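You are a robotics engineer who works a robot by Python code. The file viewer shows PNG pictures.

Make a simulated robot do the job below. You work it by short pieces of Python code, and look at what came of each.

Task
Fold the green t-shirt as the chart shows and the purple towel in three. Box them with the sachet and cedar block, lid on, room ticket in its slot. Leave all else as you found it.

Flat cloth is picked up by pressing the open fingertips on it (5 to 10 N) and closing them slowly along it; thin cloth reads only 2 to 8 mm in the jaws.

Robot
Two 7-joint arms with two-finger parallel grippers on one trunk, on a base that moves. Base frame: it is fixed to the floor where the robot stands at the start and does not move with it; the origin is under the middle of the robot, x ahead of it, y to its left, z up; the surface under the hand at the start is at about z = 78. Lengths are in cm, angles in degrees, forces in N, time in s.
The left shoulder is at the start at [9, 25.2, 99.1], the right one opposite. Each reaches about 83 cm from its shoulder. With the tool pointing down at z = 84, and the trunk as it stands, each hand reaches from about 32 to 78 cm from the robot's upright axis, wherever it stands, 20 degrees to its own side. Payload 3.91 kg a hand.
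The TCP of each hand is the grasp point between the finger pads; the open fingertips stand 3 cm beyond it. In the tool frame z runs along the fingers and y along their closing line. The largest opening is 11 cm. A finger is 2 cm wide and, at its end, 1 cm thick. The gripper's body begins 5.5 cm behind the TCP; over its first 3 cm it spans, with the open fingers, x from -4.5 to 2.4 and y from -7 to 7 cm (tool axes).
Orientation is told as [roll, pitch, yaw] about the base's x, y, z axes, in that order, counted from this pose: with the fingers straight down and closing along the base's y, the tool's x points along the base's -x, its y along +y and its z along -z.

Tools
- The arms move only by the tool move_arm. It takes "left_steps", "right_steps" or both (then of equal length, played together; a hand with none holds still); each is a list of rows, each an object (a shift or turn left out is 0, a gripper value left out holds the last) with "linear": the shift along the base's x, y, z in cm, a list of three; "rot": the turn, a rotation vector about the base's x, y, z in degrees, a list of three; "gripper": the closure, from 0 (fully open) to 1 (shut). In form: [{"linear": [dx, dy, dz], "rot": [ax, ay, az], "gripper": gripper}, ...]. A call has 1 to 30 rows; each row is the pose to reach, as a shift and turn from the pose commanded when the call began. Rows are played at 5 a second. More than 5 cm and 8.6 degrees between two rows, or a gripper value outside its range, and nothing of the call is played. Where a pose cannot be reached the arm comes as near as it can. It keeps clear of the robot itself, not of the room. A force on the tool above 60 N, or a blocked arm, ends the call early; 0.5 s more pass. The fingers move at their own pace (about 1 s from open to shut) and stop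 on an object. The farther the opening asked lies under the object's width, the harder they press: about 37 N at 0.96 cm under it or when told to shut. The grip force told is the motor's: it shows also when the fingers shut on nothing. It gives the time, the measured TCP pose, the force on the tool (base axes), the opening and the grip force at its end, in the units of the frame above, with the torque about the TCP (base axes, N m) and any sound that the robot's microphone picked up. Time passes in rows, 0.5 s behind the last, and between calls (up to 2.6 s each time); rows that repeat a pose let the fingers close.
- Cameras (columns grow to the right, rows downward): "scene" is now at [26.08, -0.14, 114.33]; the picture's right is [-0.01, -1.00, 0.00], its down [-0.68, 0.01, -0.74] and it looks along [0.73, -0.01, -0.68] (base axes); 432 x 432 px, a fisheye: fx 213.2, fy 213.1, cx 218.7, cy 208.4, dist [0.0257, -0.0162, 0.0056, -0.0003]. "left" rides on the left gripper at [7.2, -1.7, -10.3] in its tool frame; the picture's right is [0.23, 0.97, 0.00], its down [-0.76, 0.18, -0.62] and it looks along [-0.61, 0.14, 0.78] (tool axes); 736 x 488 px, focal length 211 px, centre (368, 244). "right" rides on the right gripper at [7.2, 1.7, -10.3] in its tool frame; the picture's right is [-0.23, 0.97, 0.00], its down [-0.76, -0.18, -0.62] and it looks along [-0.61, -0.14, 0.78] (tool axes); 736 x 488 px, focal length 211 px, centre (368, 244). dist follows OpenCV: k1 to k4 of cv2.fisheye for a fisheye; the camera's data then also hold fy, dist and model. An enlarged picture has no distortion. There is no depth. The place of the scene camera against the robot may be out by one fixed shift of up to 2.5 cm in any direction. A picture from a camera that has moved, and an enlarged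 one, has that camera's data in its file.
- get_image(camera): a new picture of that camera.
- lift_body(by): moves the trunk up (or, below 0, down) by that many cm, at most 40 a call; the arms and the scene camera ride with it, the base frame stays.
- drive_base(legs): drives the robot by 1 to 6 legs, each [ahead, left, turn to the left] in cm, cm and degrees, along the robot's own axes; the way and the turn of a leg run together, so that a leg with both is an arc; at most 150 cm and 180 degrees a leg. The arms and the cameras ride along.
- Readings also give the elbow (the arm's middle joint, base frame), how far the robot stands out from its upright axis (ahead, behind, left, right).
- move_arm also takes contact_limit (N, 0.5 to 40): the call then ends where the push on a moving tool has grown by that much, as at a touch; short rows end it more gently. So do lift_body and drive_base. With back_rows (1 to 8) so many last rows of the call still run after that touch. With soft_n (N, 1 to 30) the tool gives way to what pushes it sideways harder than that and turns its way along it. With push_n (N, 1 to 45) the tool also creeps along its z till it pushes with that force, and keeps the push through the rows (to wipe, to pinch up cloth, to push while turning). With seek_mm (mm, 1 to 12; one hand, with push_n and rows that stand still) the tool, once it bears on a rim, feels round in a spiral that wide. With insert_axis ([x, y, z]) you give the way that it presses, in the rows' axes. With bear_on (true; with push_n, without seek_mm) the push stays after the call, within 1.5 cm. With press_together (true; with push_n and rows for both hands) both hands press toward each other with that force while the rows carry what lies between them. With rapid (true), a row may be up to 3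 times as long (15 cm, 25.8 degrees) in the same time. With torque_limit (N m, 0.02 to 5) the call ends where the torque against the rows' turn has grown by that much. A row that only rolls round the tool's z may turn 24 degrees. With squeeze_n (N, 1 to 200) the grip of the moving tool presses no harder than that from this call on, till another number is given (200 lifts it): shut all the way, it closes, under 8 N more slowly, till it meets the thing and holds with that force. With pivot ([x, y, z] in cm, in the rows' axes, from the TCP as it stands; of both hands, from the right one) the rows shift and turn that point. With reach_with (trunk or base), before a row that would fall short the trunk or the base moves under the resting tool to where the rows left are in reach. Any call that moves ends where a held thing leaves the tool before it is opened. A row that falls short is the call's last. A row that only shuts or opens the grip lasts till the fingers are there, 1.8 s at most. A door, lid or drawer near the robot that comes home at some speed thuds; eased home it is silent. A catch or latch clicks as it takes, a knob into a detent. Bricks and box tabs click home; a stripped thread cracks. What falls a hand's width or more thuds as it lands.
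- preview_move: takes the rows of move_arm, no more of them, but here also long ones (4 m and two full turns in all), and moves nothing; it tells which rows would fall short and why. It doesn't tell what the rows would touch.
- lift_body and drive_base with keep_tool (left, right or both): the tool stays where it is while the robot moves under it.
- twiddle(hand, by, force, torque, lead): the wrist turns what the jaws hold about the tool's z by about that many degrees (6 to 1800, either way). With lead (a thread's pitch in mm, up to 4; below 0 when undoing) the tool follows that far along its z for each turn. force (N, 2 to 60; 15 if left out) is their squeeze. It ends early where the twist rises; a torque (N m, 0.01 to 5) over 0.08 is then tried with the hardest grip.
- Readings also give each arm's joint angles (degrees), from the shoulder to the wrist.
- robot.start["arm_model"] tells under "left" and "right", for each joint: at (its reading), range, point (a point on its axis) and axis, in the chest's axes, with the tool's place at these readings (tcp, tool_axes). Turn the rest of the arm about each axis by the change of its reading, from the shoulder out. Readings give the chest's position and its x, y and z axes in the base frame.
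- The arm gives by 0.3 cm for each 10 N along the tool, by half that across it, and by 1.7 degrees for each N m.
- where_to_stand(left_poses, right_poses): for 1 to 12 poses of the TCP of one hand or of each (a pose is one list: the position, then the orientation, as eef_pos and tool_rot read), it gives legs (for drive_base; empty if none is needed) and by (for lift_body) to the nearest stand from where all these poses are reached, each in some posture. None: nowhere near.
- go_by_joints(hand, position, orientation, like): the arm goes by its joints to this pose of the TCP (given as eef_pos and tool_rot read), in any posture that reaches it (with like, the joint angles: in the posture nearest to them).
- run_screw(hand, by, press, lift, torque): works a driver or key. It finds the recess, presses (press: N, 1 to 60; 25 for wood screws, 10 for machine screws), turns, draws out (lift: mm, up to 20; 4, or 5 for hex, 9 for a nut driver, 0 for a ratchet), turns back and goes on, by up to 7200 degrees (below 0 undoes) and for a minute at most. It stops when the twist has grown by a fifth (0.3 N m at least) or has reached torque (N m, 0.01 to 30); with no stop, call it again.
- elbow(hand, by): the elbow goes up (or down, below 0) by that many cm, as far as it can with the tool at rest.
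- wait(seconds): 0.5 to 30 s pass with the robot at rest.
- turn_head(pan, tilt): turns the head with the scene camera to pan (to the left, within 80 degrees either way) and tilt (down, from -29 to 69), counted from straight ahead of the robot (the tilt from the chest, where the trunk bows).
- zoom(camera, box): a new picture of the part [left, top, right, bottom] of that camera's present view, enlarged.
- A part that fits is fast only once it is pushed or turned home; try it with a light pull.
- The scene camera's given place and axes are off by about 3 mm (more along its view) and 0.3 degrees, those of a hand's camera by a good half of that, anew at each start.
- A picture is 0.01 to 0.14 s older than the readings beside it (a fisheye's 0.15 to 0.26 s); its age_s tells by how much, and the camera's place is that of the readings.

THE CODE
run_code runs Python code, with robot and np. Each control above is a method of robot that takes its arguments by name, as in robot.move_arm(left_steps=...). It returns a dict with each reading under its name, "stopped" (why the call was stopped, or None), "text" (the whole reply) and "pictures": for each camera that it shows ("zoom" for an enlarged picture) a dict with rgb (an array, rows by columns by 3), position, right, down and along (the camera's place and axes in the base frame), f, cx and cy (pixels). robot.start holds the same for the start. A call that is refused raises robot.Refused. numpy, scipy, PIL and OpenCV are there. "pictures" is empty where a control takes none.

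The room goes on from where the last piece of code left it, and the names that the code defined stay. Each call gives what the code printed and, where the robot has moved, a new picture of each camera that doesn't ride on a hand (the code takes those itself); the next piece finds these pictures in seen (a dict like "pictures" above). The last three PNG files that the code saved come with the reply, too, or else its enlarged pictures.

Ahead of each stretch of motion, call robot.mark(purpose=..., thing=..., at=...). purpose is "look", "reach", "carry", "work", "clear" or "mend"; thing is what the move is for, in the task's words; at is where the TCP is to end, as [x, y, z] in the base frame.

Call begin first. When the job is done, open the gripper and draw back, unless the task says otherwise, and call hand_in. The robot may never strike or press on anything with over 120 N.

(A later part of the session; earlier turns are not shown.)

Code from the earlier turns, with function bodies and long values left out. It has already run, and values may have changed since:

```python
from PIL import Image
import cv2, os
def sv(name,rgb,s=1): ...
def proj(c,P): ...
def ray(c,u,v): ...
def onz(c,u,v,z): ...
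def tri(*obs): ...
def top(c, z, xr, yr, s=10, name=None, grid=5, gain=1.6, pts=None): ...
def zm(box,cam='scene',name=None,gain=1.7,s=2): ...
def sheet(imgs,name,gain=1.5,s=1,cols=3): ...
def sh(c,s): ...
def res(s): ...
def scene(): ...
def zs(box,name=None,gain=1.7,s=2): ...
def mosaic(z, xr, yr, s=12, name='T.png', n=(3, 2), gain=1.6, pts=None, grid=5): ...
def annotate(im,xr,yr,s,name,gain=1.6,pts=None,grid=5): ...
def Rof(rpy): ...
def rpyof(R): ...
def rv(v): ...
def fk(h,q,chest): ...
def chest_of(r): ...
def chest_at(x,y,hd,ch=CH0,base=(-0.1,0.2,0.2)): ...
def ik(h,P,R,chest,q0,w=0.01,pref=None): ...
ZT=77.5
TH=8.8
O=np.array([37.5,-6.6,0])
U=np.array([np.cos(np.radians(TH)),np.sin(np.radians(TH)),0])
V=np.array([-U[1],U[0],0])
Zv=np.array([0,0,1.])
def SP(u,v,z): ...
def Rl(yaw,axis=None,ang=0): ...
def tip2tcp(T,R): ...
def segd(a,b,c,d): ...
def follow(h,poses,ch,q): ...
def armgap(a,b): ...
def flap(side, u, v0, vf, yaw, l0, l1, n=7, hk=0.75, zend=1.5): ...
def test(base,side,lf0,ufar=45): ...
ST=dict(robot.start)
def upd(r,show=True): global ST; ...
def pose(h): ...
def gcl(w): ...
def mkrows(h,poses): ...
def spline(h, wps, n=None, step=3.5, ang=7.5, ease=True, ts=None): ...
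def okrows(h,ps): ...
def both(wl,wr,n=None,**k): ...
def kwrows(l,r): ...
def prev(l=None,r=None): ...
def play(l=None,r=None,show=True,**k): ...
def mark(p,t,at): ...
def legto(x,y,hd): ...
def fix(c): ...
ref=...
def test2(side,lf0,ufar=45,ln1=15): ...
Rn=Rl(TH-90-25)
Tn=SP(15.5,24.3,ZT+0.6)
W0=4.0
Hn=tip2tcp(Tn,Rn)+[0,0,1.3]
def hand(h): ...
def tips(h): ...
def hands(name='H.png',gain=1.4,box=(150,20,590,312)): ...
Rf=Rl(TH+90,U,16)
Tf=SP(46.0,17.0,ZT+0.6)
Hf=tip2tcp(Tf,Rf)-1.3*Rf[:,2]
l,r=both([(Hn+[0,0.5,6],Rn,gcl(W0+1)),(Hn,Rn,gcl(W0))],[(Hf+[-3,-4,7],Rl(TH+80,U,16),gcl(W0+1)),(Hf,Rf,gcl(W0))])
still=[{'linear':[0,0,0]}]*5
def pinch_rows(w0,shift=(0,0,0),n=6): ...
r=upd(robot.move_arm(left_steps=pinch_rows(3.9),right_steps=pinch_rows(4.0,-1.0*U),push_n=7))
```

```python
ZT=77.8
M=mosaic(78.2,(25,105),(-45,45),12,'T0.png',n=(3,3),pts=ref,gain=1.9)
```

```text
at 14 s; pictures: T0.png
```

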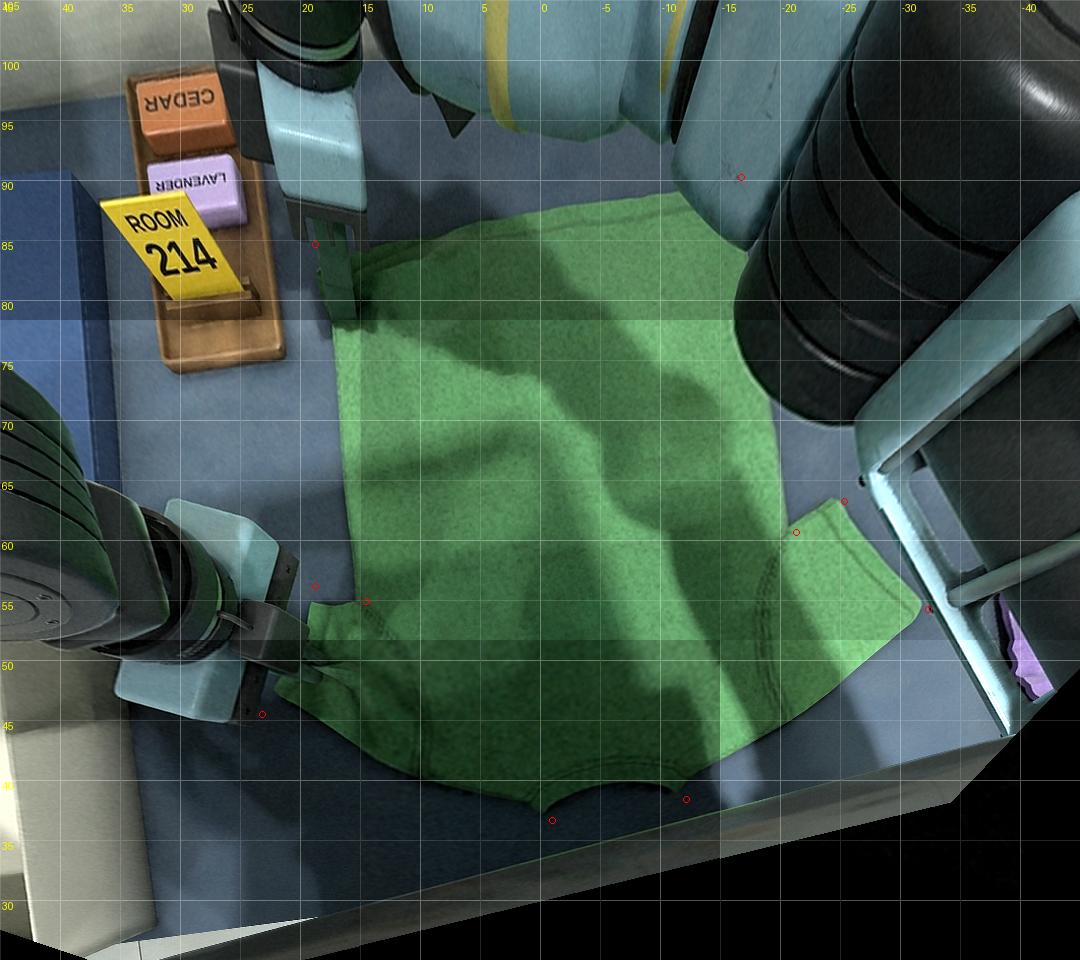

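```python
def uvz(P): d=np.asarray(P)-O; return np.array([d@U,d@V,P[2]])
def tipc(h): P,R=pose(h); return P+3*R[:,2]
def arc(h,u1,v1,z1,hmax,yaw0,yaw1,side,l0,l1,n=16):
    u0,v0,z0=uvz(tipc(h)); out=[]
    for i in range(1,n+1):
        t=i/n; t=t-0.4*np.sin(2*np.pi*t)/(2*np.pi); th=np.pi*t; k=(1-np.cos(th))/2
        R=Rl(yaw0+(yaw1-yaw0)*t,U*side,l0+(l1-l0)*t)
        T=SP(u0+(u1-u0)*k,v0+(v1-v0)*k,z0+(z1-z0)*k+hmax*np.sin(th))
        out.append((tip2tcp(T,R),R,1.0))
    return out
print(uvz(tipc('left')),uvz(tipc('right')))
l=arc('left',15.6,-0.5,81.0,9.0,TH-115,TH-70,1,0,18)
r=arc('right',45.0,5.5,80.5,4.0,TH+90,TH+90,1,16,42)
print(okrows('left',l),okrows('right',r))
t=prev(l,r)
if 'every row' in t:
    mark('work','green t-shirt, fold left side',l[-1][0])
    play(l,r)
    M=mosaic(78.4,(25,105),(-45,45),12,'T0.png',n=(3,3),pts=[SP(u,v,0) for u in range(0,51,10) for v in(-10,10)],gain=1.9)
    zz=hands(box=(100,0,636,355))
```

```text
[15.57191454 24.20462975 78.4600594 ] [45.04820298 16.98780683 78.25625444]
True True
preview: every row is in reach
t 18.4 stopped: None base [15.98, -5.29, 14.6]
  left [53.07, -5.57, 83.6] [6.4, 17.0, -60.1] F [0.2, -0.3, 0.3] w 0.3 g 36.8 q [129, -13, -88, 93, 96, -109, 31]
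  right [81.35, 3.77, 82.39] [0.3, -42.0, 98.8] F [-0.2, -0.2, 0.2] w 0.22 g 36.9 q [111, 27, -67, 71, 101, -70, -47]
  >> left joints allow a turn about the tool's z of: [200.0, -20.0] | right joints allow a turn about the tool's z of: [240.0, -120.0]
H.png tile 736 488
at 18 s; pictures: scene, T0.png, H.png
```

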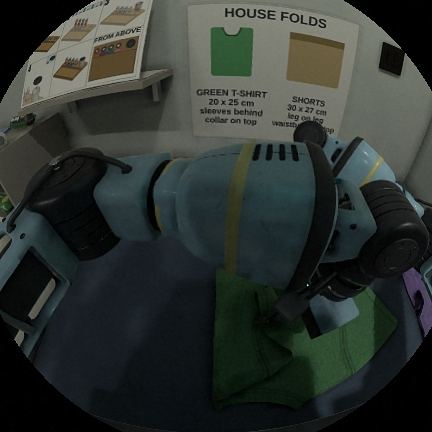

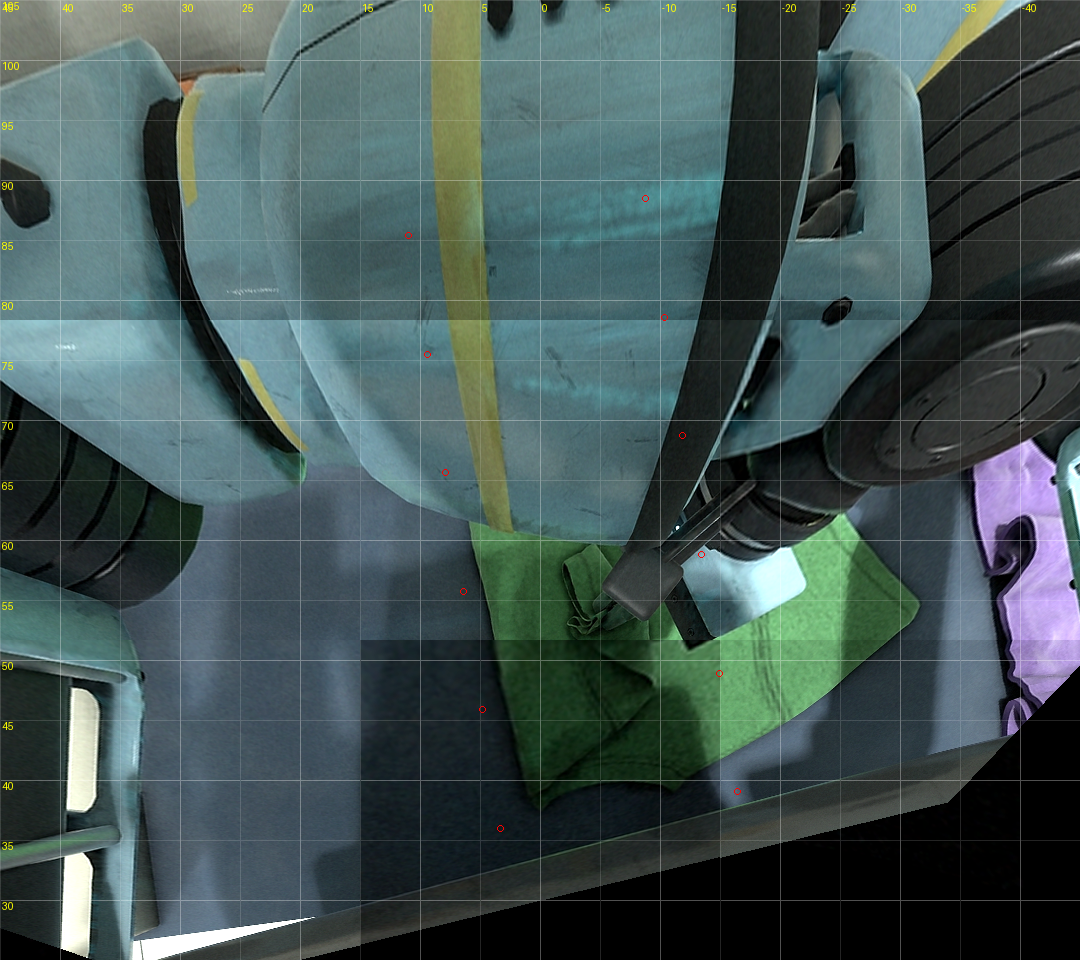

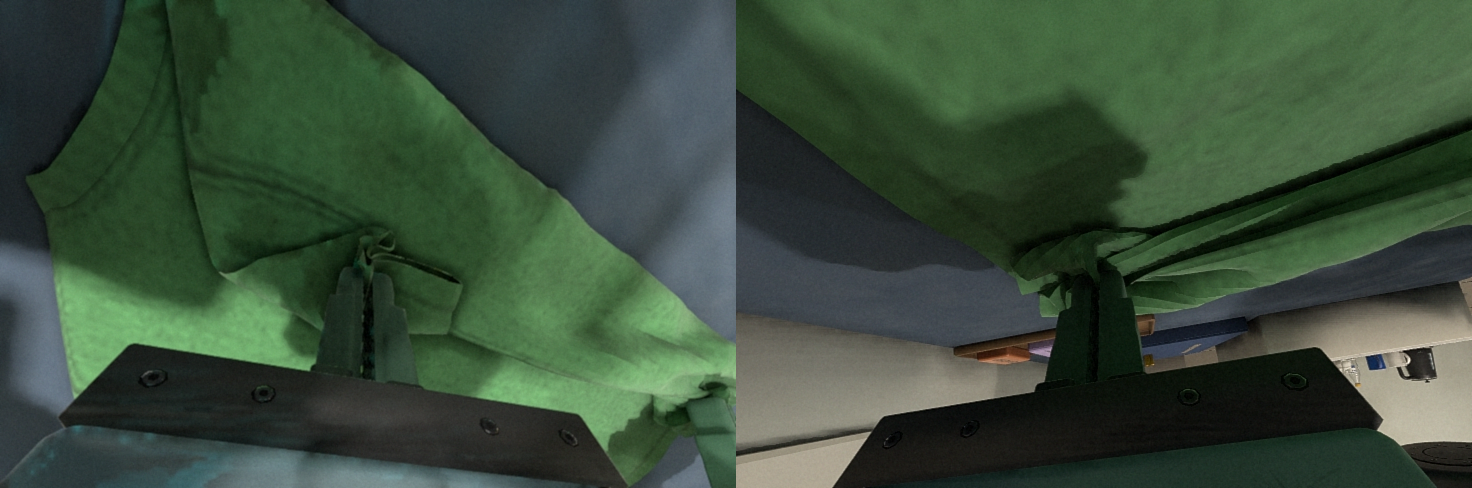

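```python
def topuv(c,z,ur,vr,s=16,name='U.png',gain=1.4,pts=None,grid=5):
    us=np.arange(ur[1],ur[0],-1/s); vs=np.arange(vr[1],vr[0],-1/s)
    A,B=np.meshgrid(us,vs,indexing='ij'); P=O+A[...,None]*U+B[...,None]*V+z*Zv
    w=np.nan_to_num(proj(c,P),nan=-10).astype(np.float32)
    im=cv2.remap(c['rgb'].astype(np.uint8),w[...,0],w[...,1],cv2.INTER_CUBIC)
    annotate(im,ur,vr,s,name,gain,pts,grid); return im
Lc=hand('left'); Rc=hand('right')
topuv(Lc,78.6,(-5,58),(-25,25),15,'U1.png'); topuv(Rc,78.6,(-5,58),(-25,25),15,'U2.png')
a=Image.open('U1.png'); b=Image.open('U2.png'); o=Image.new('RGB',(a.width*2,a.height)); o.paste(a,(0,0)); o.paste(b,(a.width,0)); os.remove('U1.png'); os.remove('U2.png'); o.save('U.png')
sv('Lc.png',np.clip(Lc['rgb']*1.4,0,255),1.6)
```

```text
at 18 s; pictures: U.png, Lc.png
```

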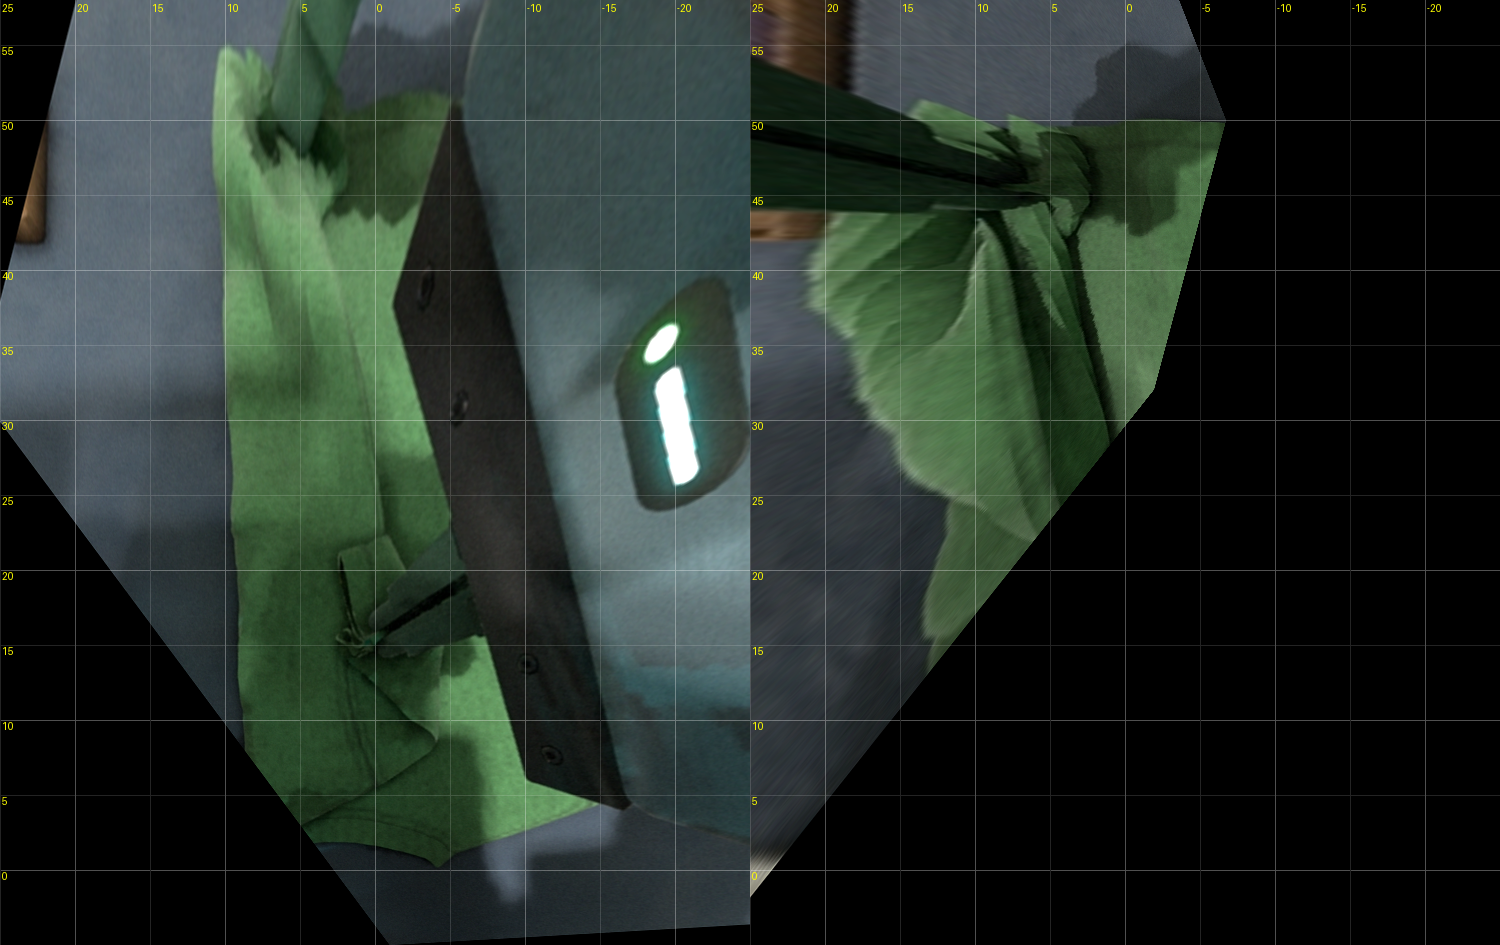

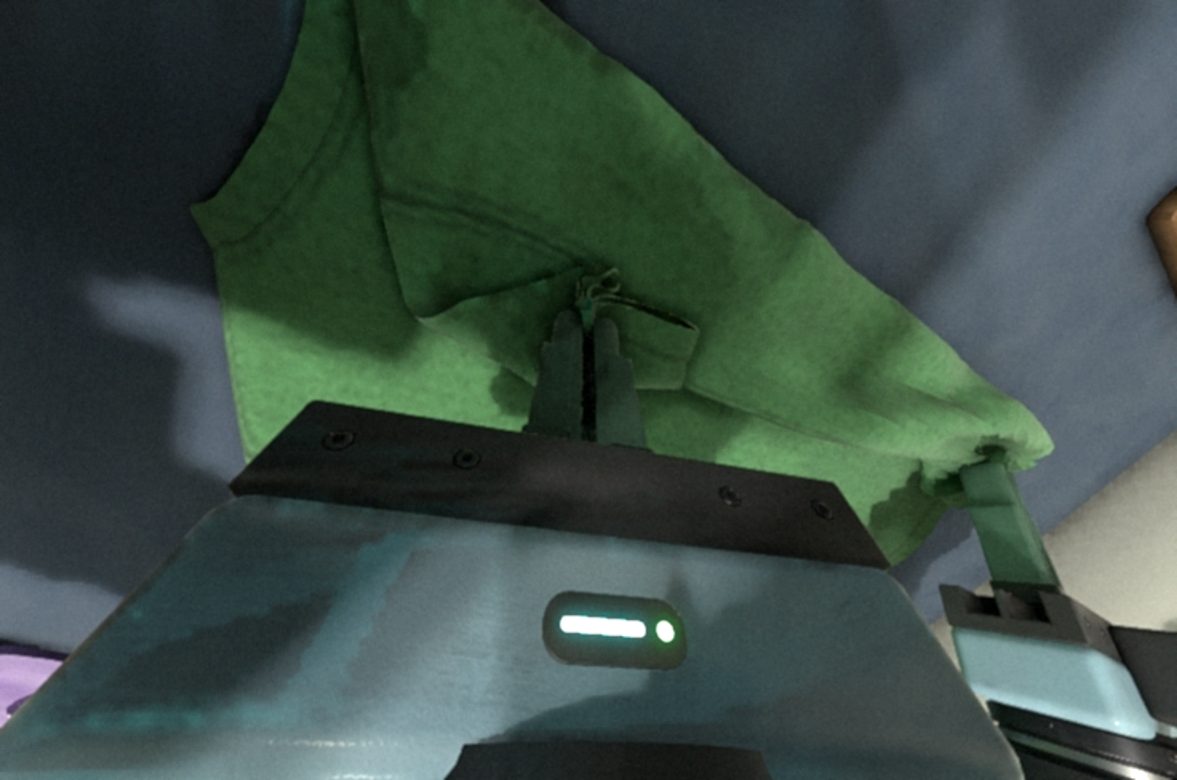

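```python
def wp(u,v,h,R,g=None,z0=78.4): return (tip2tcp(SP(u,v,z0+h),R),R,g)
RL=pose('left')[1]; RR=pose('right')[1]
RL1=Rl(TH-85,U,15); RL2=Rl(TH-80,U,30)
wl=[wp(15.8,3,7.5,RL),wp(16,10,10.5,RL1),wp(16.2,15,9.8,RL1),wp(16,11,7.5,Rl(TH-82,U,22)),wp(15.8,5.2,2.0,RL2)]
wr=[wp(45,6.3,3.3,RR),wp(45,8,4.5,RR),wp(45,9,4.6,RR),wp(45,7.8,3.6,RR),wp(45,5.8,1.6,RR)]
l,r=both(wl,wr,n=18,ts=[0.22,0.42,0.6,0.77,1.0])
print(okrows('left',l),okrows('right',r))
t=prev(l,r)
def uv2(ur=(-5,58),vr=(-25,25),z=78.8,s=15,cams=('left','scene')):
    ims=[]
    for cn in cams:
        c=scene() if cn=='scene' else hand(cn)
        topuv(c,z,ur,vr,s,'_t.png',gain=1.9 if cn=='scene' else 1.4); ims.append(Image.open('_t.png').copy())
    os.remove('_t.png'); o=Image.new('RGB',(sum(i.width for i in ims),ims[0].height)); x=0
    for i in ims: o.paste(i,(x,0)); x+=i.width
    o.save('U.png')
if 'every row' in t:
    mark('mend','green t-shirt, left fold line',l[-1][0])
    play(l,r); uv2()
```

```text
True True
preview: every row is in reach
t 22.4 stopped: None base [15.98, -5.29, 14.6]
  left [52.54, -0.52, 83.02] [5.9, 29.4, -69.6] F [0.3, 0.0, 0.6] w 0.3 g 37.2 q [134, -11, -96, 96, 102, -111, 21]
  right [81.42, 4.04, 82.22] [0.3, -42.0, 98.8] F [-0.4, 0.2, 0.3] w 0.22 g 37.0 q [110, 26, -67, 70, 101, -70, -47]
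  >> left joints allow a turn about the tool's z of: [190.0, -10.0] | right joints allow a turn about the tool's z of: [240.0, -120.0]
at 23 s; pictures: scene, U.png
```

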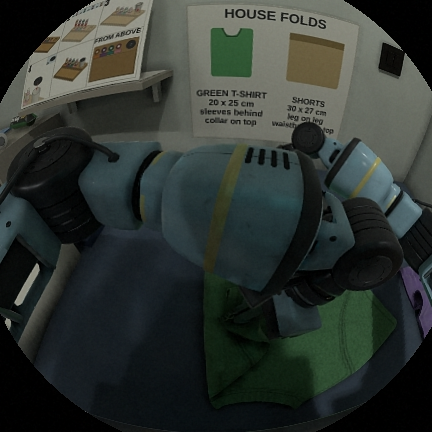

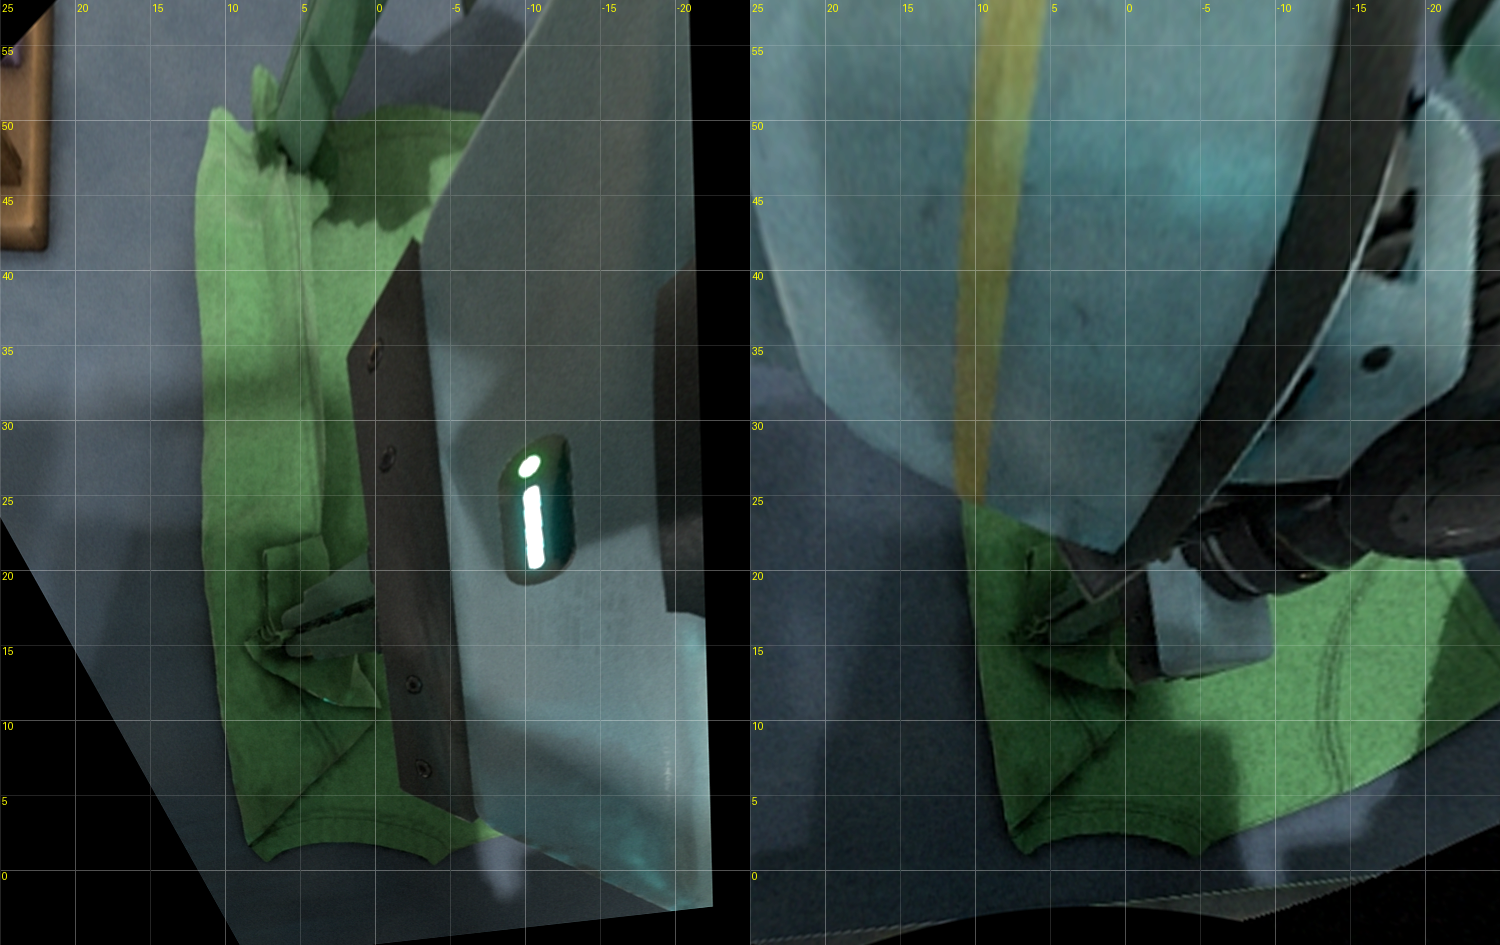

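```python
RL=pose('left')[1]; RR=pose('right')[1]
l=[wp(15.3,4.9,1.7,RL,1),wp(15.0,4.6,1.5,RL,1),wp(15,4.6,1.5,RL,gcl(2)),wp(15,4.4,1.5,RL,gcl(3.5)),wp(15,4.2,1.7,RL,gcl(4))]
r=[wp(44.8,5.0,1.4,RR,1),wp(44.6,4.2,1.3,RR,1),wp(44.6,4.2,1.3,RR,gcl(2)),wp(44.6,4.0,1.3,RR,gcl(3.5)),wp(44.6,3.8,1.5,RR,gcl(4))]
mark('work','green t-shirt, fold left side',l[-1][0])
play(l,r,show=False)
g=gcl(4)
wl=[wp(15,3.5,5,Rl(TH-80,U,24),g),wp(19,9,10,Rl(TH-85,U,8),g),wp(30,12,11,Rl(TH-90),g)]
wr=[wp(44.3,0.5,5,Rl(TH+90,U,38),g),wp(38,-12,9,Rl(TH+95,U,18),g),wp(24,-21,10,Rl(TH+105),g)]
l,r=both(wl,wr)
t=prev(l,r)
if 'every row' in t:
    mark('clear','green t-shirt',l[-1][0])
    play(l,r)
    uv2(vr=(-32,20),cams=('left','scene'),s=14)
```

```text
preview: every row is in reach
t 31.7 stopped: None base [15.98, -5.29, 14.6]
  left [65.27, 9.82, 92.3] [0.0, 0.0, -81.4] F [0.1, -0.2, 0.5] w 4.02 g 0.0 q [141, 15, -88, 89, 104, -96, -21]
  right [64.43, -23.79, 91.41] [0.0, 0.0, 113.5] F [0.0, 0.1, 0.1] w 4.05 g 0.0 q [128, 65, -70, 124, 103, -107, -38]
  >> left joints allow a turn about the tool's z of: [150.0, -210.0] | right joints allow a turn about the tool's z of: [210.0, -130.0]
at 32 s; pictures: scene, U.png
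```

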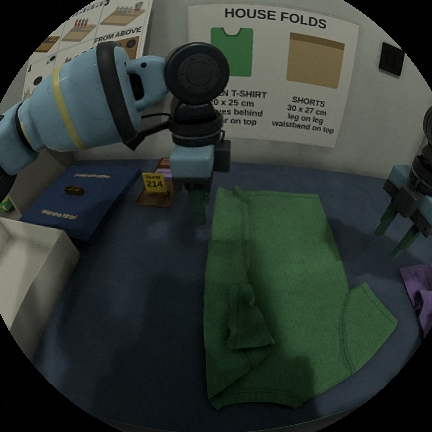

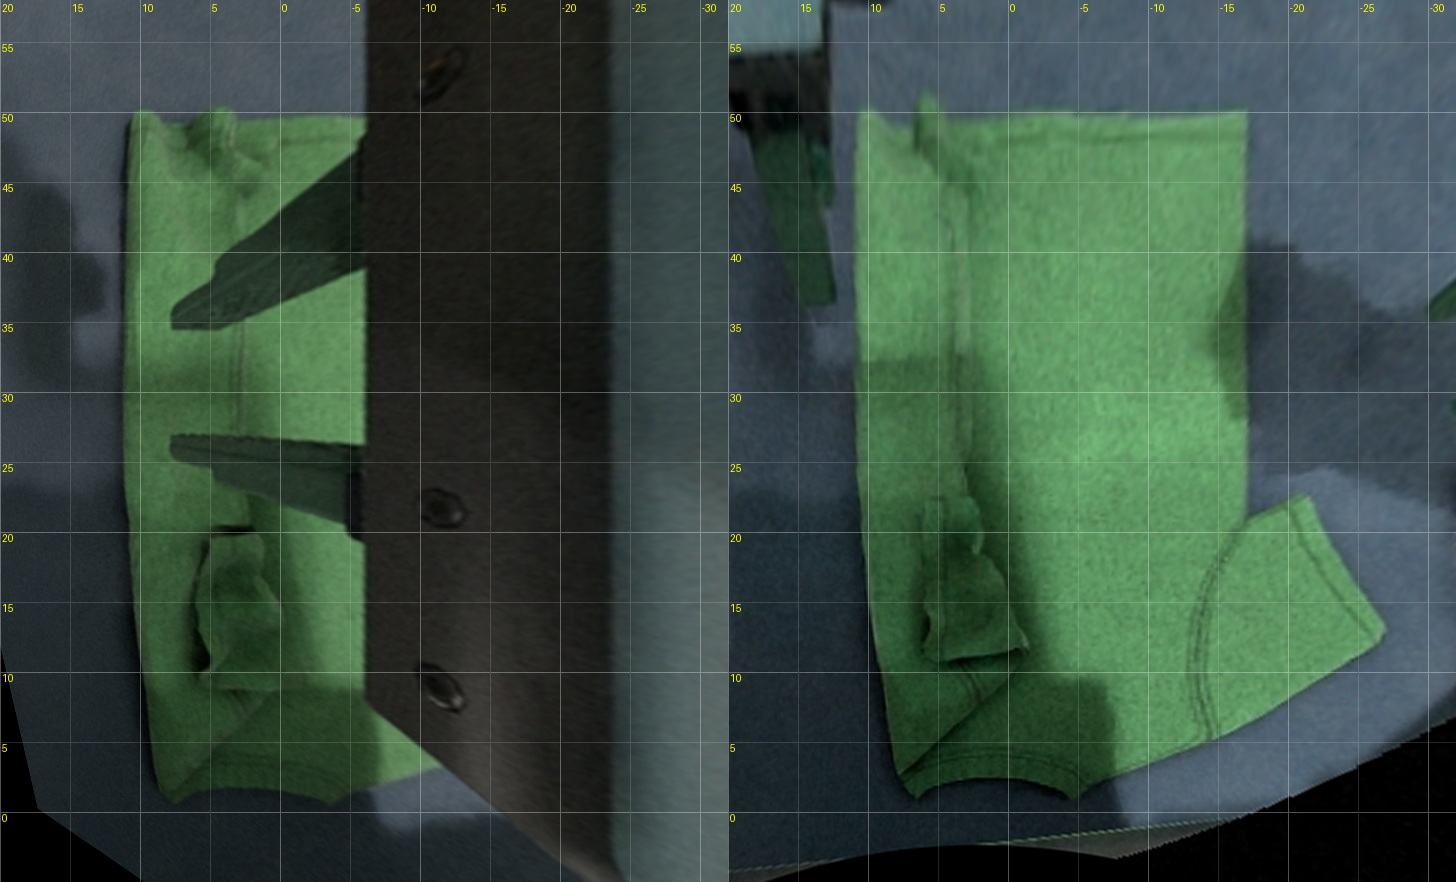

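```python
print(ST['right_elbow'],ST['left_elbow'])
mark('reach','green t-shirt, right sleeve and side',SP(15.5,-23,81.4))
r=upd(robot.drive_base(legs=[legto(16.5,-5.5,-5)],keep_tool='both'))
print(ST['right_elbow'],ST['left_elbow'],ST['stands out'])
def mosuv(z,ur,vr,s=14,name='U.png',n=(2,3),gain=1.9,pts=None,grid=5):
    c=scene()
    us=np.arange(ur[1],ur[0],-1/s); vs=np.arange(vr[1],vr[0],-1/s)
    A,B=np.meshgrid(us,vs,indexing='ij'); P=O+A[...,None]*U+B[...,None]*V+z*Zv
    uv=proj(c,P).astype(np.float32)
    out=cv2.remap(c['rgb'].astype(np.uint8),uv[...,0],uv[...,1],cv2.INTER_CUBIC); H,W=A.shape
    for i in range(n[1]):
        for j in range(n[0]):
            sl=(slice(i*H//n[1],(i+1)*H//n[1]),slice(j*W//n[0],(j+1)*W//n[0]))
            u=uv[sl]; b=[max(0,u[...,0].min()-4),max(0,u[...,1].min()-4),min(432,u[...,0].max()+4),min(432,u[...,1].max()+4)]
            if b[2]-b[0]<8 or b[3]-b[1]<8: continue
            try: zc=zs(b)
            except Exception as e: print('zoom',e); continue
            w=np.nan_to_num(proj(zc,P[sl]),nan=-10).astype(np.float32)
            im=cv2.remap(zc['rgb'].astype(np.uint8),w[...,0],w[...,1],cv2.INTER_CUBIC)
            ok=(w[...,0]>1)&(w[...,0]<430)&(w[...,1]>1)&(w[...,1]<430)
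            out[sl][ok]=im[ok]
    annotate(out,ur,vr,s,name,gain,pts,grid); return out
uv2(vr=(-34,18),cams=('right','scene'),s=14,z=78.3)
```

```text
[54.39, -51.3, 100.6] [47.82, 34.99, 107.49]
t 35.0 stopped: None base [16.71, -5.56, -5.2]
  left [65.26, 9.72, 92.36] [0.1, -0.2, -81.6] F [0.1, 0.0, 0.2] w 4.02 g 0.1 q [142, 46, -88, 113, 106, -97, -8]
  right [64.32, -23.83, 91.39] [0.3, 0.0, 113.4] F [0.1, 0.1, 0.0] w 4.05 g 0.0 q [129, 34, -74, 106, 97, -106, -45]
[50.79, -49.99, 101.42] [53.99, 38.11, 106.49] [55.0, 32.0, 53.0, 48.0]
at 35 s; pictures: scene, U.png
```

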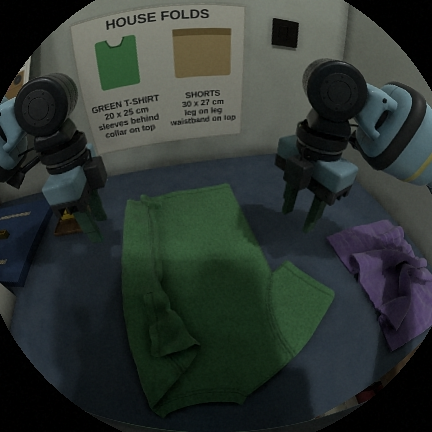

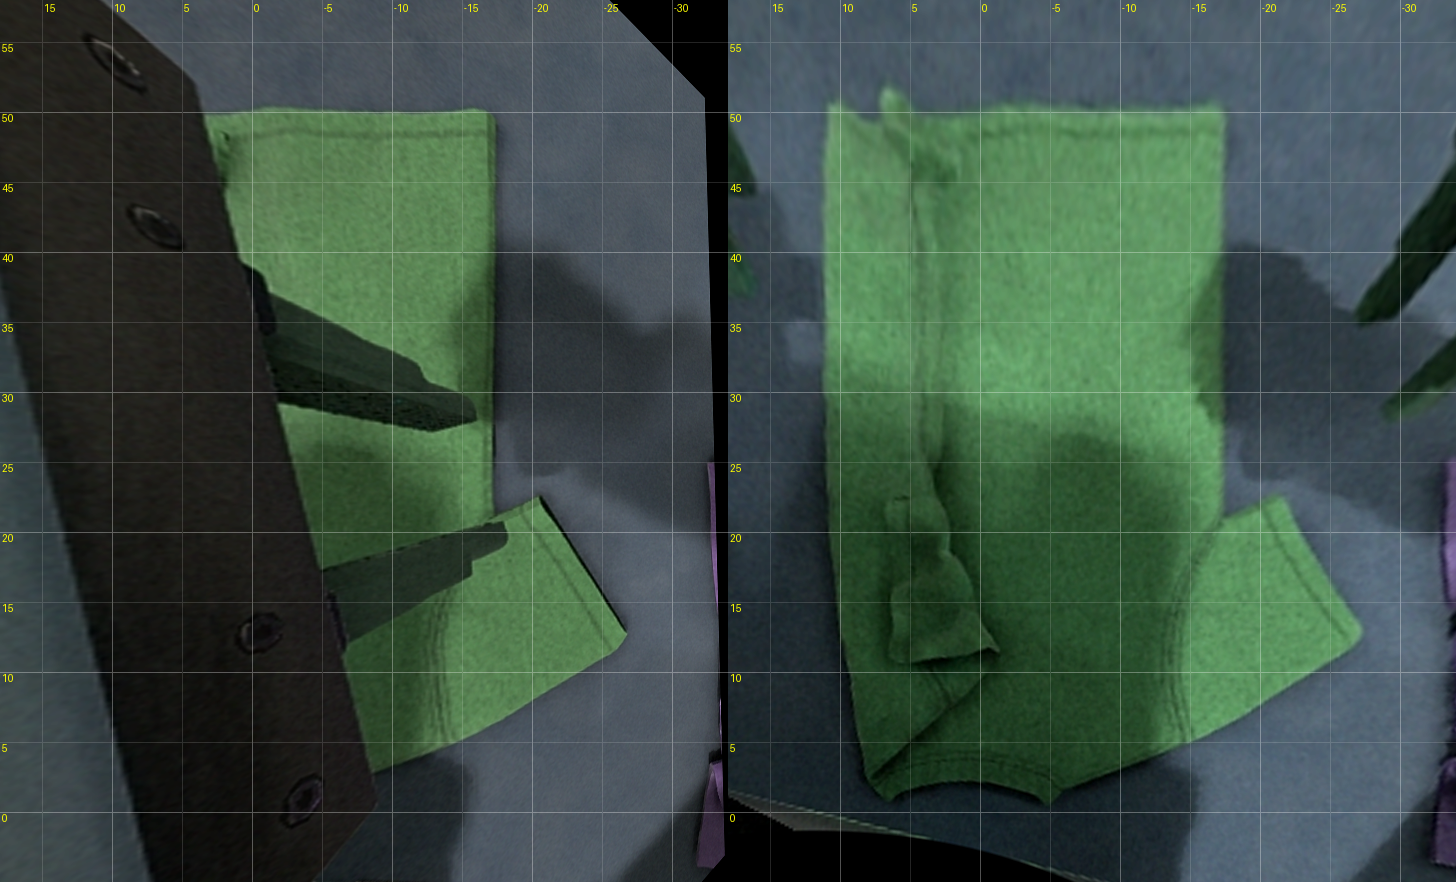

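```python
W0=3.5
Rn=Rl(TH+90+28,-U,-5); Tn=SP(15.2,-23.7,78.4)
Rf=Rl(TH-90,-U,16); Tf=SP(46.2,-16.1,78.2)
Hn=tip2tcp(Tn,Rn)-0.8*Rn[:,2]; Hf=tip2tcp(Tf,Rf)-0.8*Rf[:,2]
l,r=both([(Hf+[-2,5,6],Rl(TH-90,-U,14),gcl(W0)),(Hf,Rf,gcl(W0))],[(Hn+[1.5,0,5],Rn,gcl(W0)),(Hn,Rn,gcl(W0))])
t=prev(l+[(Hf+1.5*Rf[:,2],Rf)],r+[(Hn+1.5*Rn[:,2],Rn)])
q,e,ea,pts=ik('right',Hn,Rn,chest_of(ST),ST['right_joint angles']); print(q.round(),pts[3])
if 'every row' in t:
    mark('reach','green t-shirt, right sleeve and side',tip2tcp(Tn,Rn))
    play(l,r,show=False)
    r_=upd(robot.move_arm(left_steps=still[:4],right_steps=still[:4],push_n=7))
    print(ST['right_elbow'],[uvz(p).round(1) for p in tips('left')+tips('right')])
    zz=hands()
```

```text
preview: every row is in reach
[117.  51. -76. 128.  92. -95. -55.] [ 43.81249026 -57.38948613  96.23208711]
t 38.7 stopped: None base [16.71, -5.56, -5.1]
  left [85.46, -14.35, 81.95] [0.2, -16.0, -81.3] F [-1.4, 2.5, 6.6] w 3.43 g 0.0 q [126, -7, -85, 29, 96, -80, -41]
  right [56.18, -27.94, 81.26] [-2.3, -4.4, 126.8] F [-0.2, 0.2, 0.9] w 3.46 g 0.5 q [121, 52, -82, 128, 92, -90, -56]
  >> left joints allow a turn about the tool's z of: [130.0, -210.0] | right joints allow a turn about the tool's z of: [220.0, -110.0]
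[43.8, -57.6, 97.6] [array([ 44.5, -15.8,  79.1]), array([ 47.9, -15.8,  79.1]), array([ 16.7, -22.9,  78.3]), array([ 13.7, -24.5,  78.2])]
H.png tile 736 488
at 39 s; pictures: scene, H.png
```

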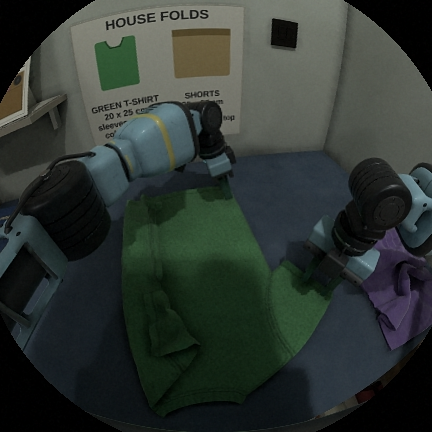

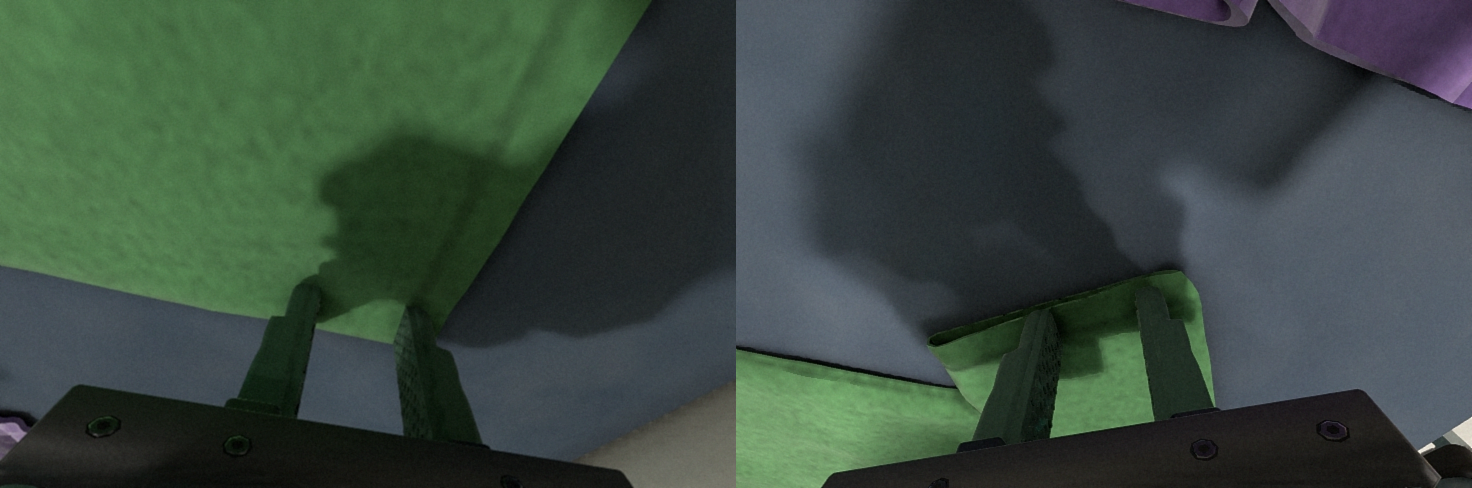

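```python
mark('work','green t-shirt, pinch right sleeve and side',pose('right')[0])
hold=[{'linear':[0,0,0]}]*3
r_=upd(robot.move_arm(left_steps=hold+pinch_rows(3.45,-1.2*U,5)+[{'linear':(-1.2*U).tolist(),'gripper':1}],right_steps=hold+pinch_rows(3.45,(0,0,0),5)+[{'gripper':1}],push_n=7))
print(uvz(tipc('left')),uvz(tipc('right')))
zz=hands(); uv2(vr=(-34,18),cams=('scene',),s=14,z=78.3)
```

```text
t 41.1 stopped: None base [16.71, -5.56, -5.1]
  left [84.36, -14.63, 81.93] [0.5, -16.1, -81.3] F [2.3, 1.4, 7.6] w 0.22 g 37.1 q [125, -4, -85, 38, 95, -79, -36]
  right [56.17, -27.87, 81.12] [-2.4, -4.4, 126.8] F [-0.6, -0.3, 6.4] w 0.24 g 36.4 q [121, 52, -82, 128, 92, -90, -55]
  >> left joints allow a turn about the tool's z of: [130.0, -210.0] | right joints allow a turn about the tool's z of: [220.0, -110.0]
[ 45.1046333  -15.9363469   79.04777229] [ 15.19917974 -23.61384656  78.1314655 ]
H.png tile 736 488
at 41 s; pictures: scene, H.png, U.png
```

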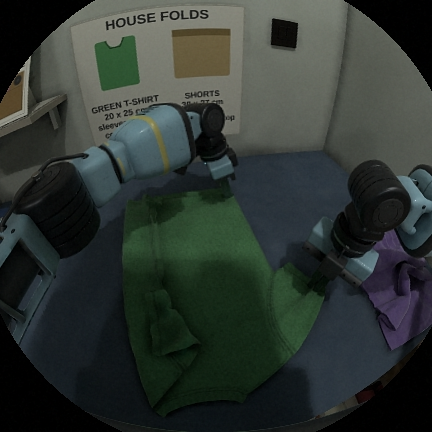

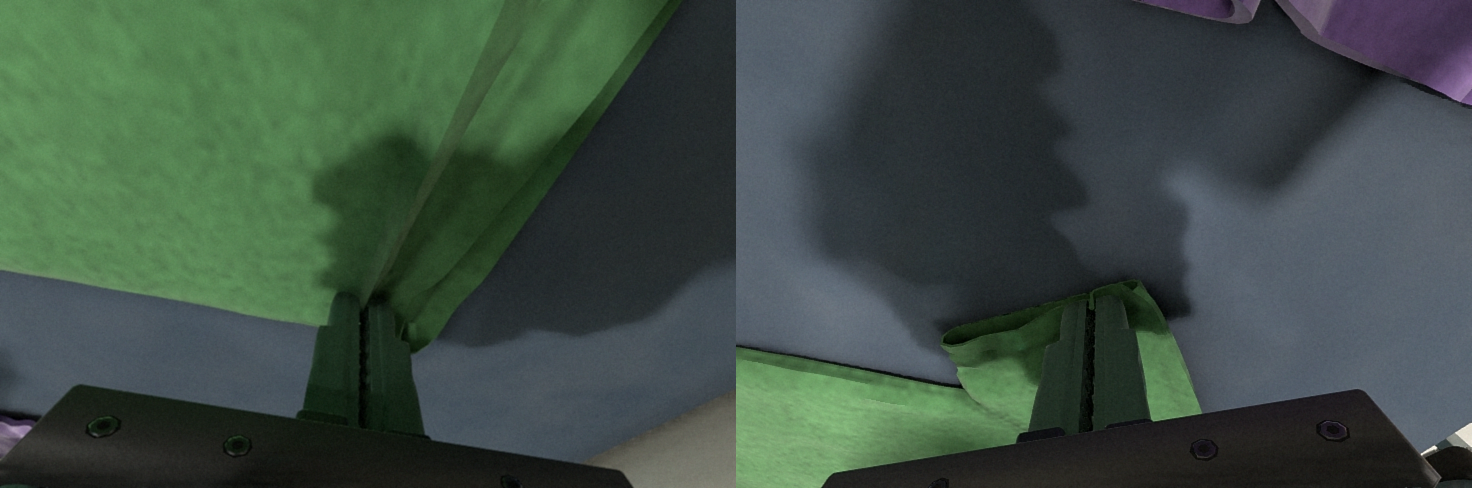

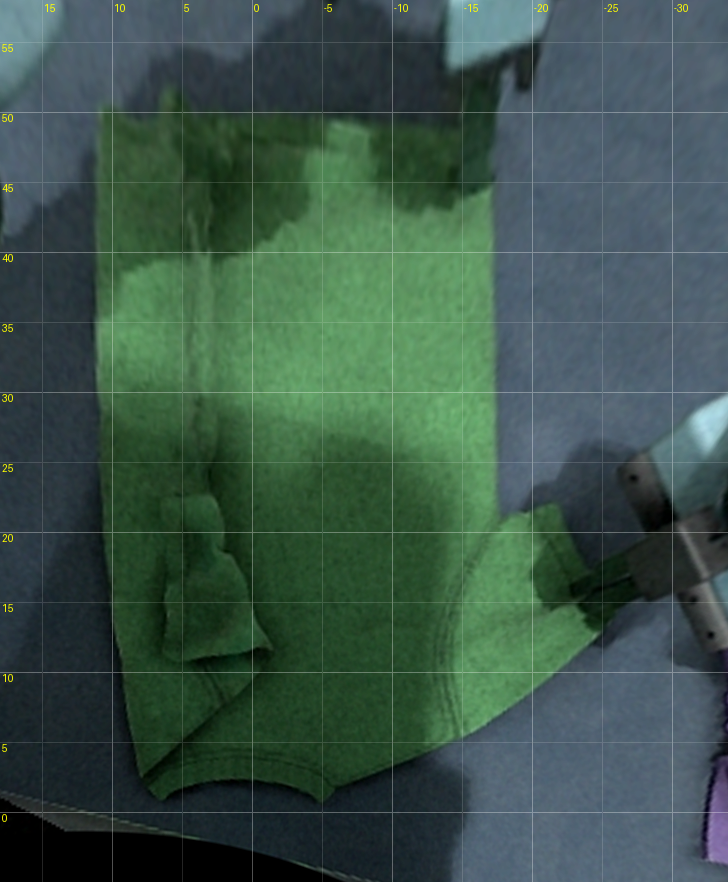

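```python
l=arc('left',45.0,-1.8,80.6,4.6,TH-90,TH-90,-1,16,42)
r=arc('right',14.8,-4.0,80.8,9.5,TH+118,TH+82,-1,-5,30)
print(okrows('left',l),okrows('right',r))
t=prev(l,r)
if 'every row' in t:
    mark('work','green t-shirt, fold right side',r[-1][0])
    play(l,r); uv2(vr=(-22,22),cams=('right','scene'),s=15)
```

```text
True True
preview: every row is in reach
t 44.9 stopped: None base [16.71, -5.56, -5.1]
  left [81.82, 0.52, 82.54] [-0.5, -41.8, -81.0] F [-0.2, 0.3, 0.8] w 0.19 g 36.8 q [112, 36, -72, 81, 102, -64, -38]
  right [52.53, -6.85, 83.13] [-4.6, 29.5, 89.6] F [0.1, 0.0, 0.2] w 0.22 g 37.2 q [143, -8, -102, 105, 106, -102, 12]
  >> left joints allow a turn about the tool's z of: [130.0, -240.0] | right joints allow a turn about the tool's z of: [80.0, -180.0]
at 45 s; pictures: scene, U.png
```

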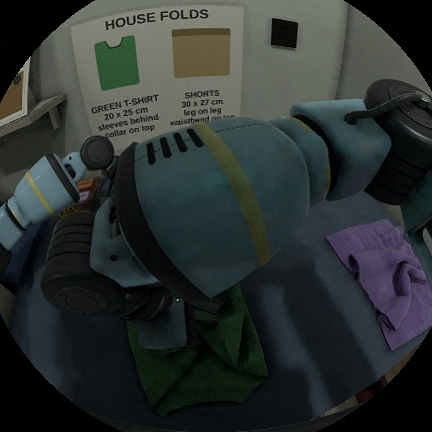

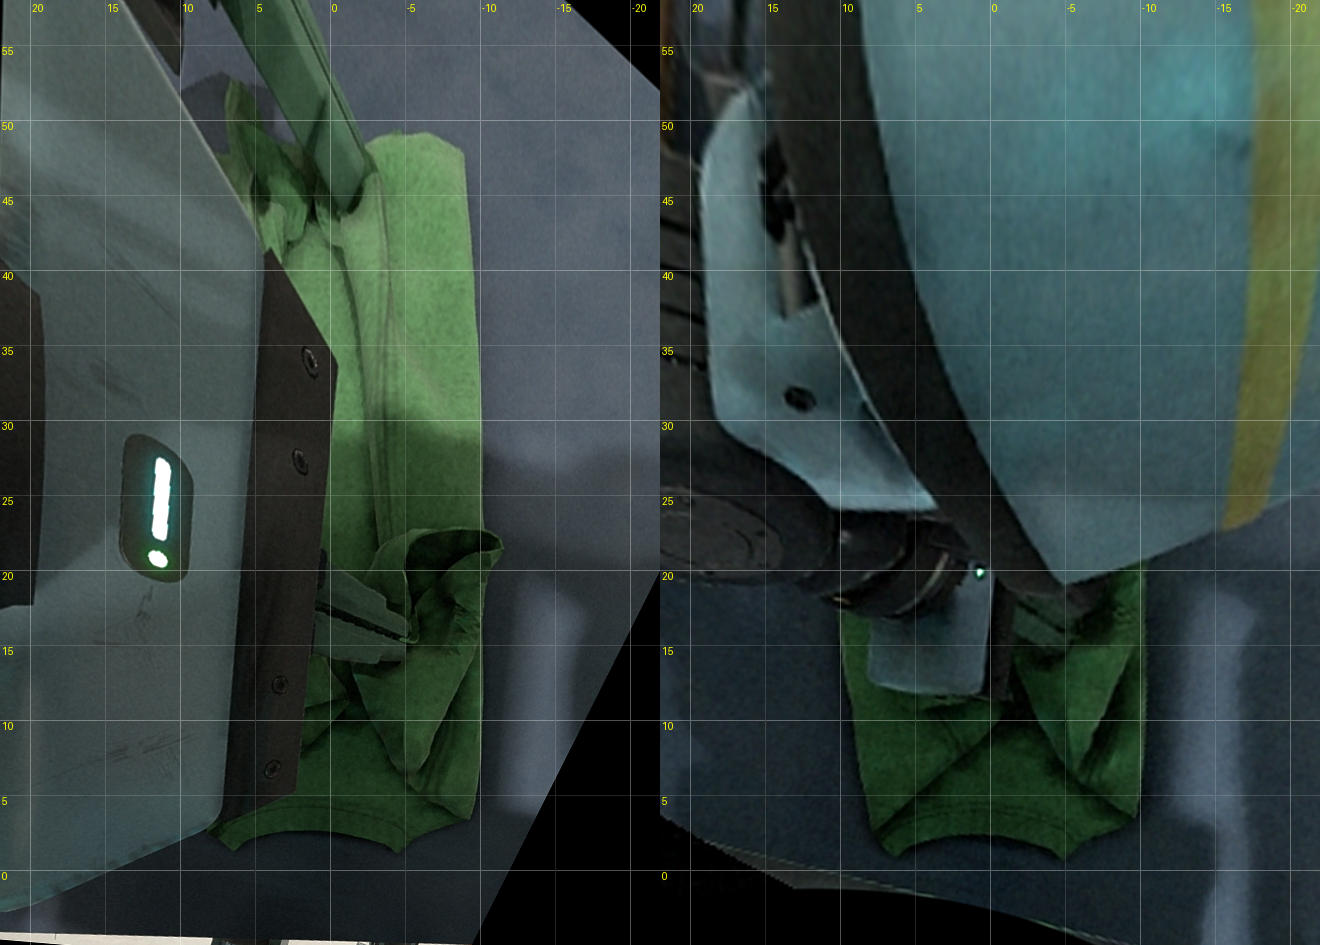

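```python
R2=Rl(TH+82,-U,22); R3=Rl(TH+82,-U,20)
r=spline('right',[wp(14.9,-1.5,3.6,R2,1),wp(15.0,1.8,3.2,R3,1)],n=6)
t=prev(None,r)
if 'every row' in t:
    mark('work','green t-shirt, fold right sleeve in',r[-1][0])
    play(None,r); uv2(vr=(-22,22),cams=('right','scene'),s=15)
    sv('Rc.png',np.clip(hand('right')['rgb']*1.5,0,255),1.6)
```

```text
preview: every row is in reach
t 47.4 stopped: None base [16.71, -5.56, -5.1]
  left [81.82, 0.52, 82.51] [-0.5, -41.8, -81.0] F [-0.1, 0.2, 0.7] w 0.19 g 37.2 q [113, 36, -73, 81, 103, -63, -38]
  right [51.86, -1.45, 84.39] [-2.8, 19.8, 90.7] F [0.2, -0.1, 0.2] w 0.22 g 37.0 q [137, -10, -93, 100, 102, -104, 13]
  >> right joints allow a turn about the tool's z of: [0.0, -180.0]
at 48 s; pictures: scene, U.png, Rc.png
```

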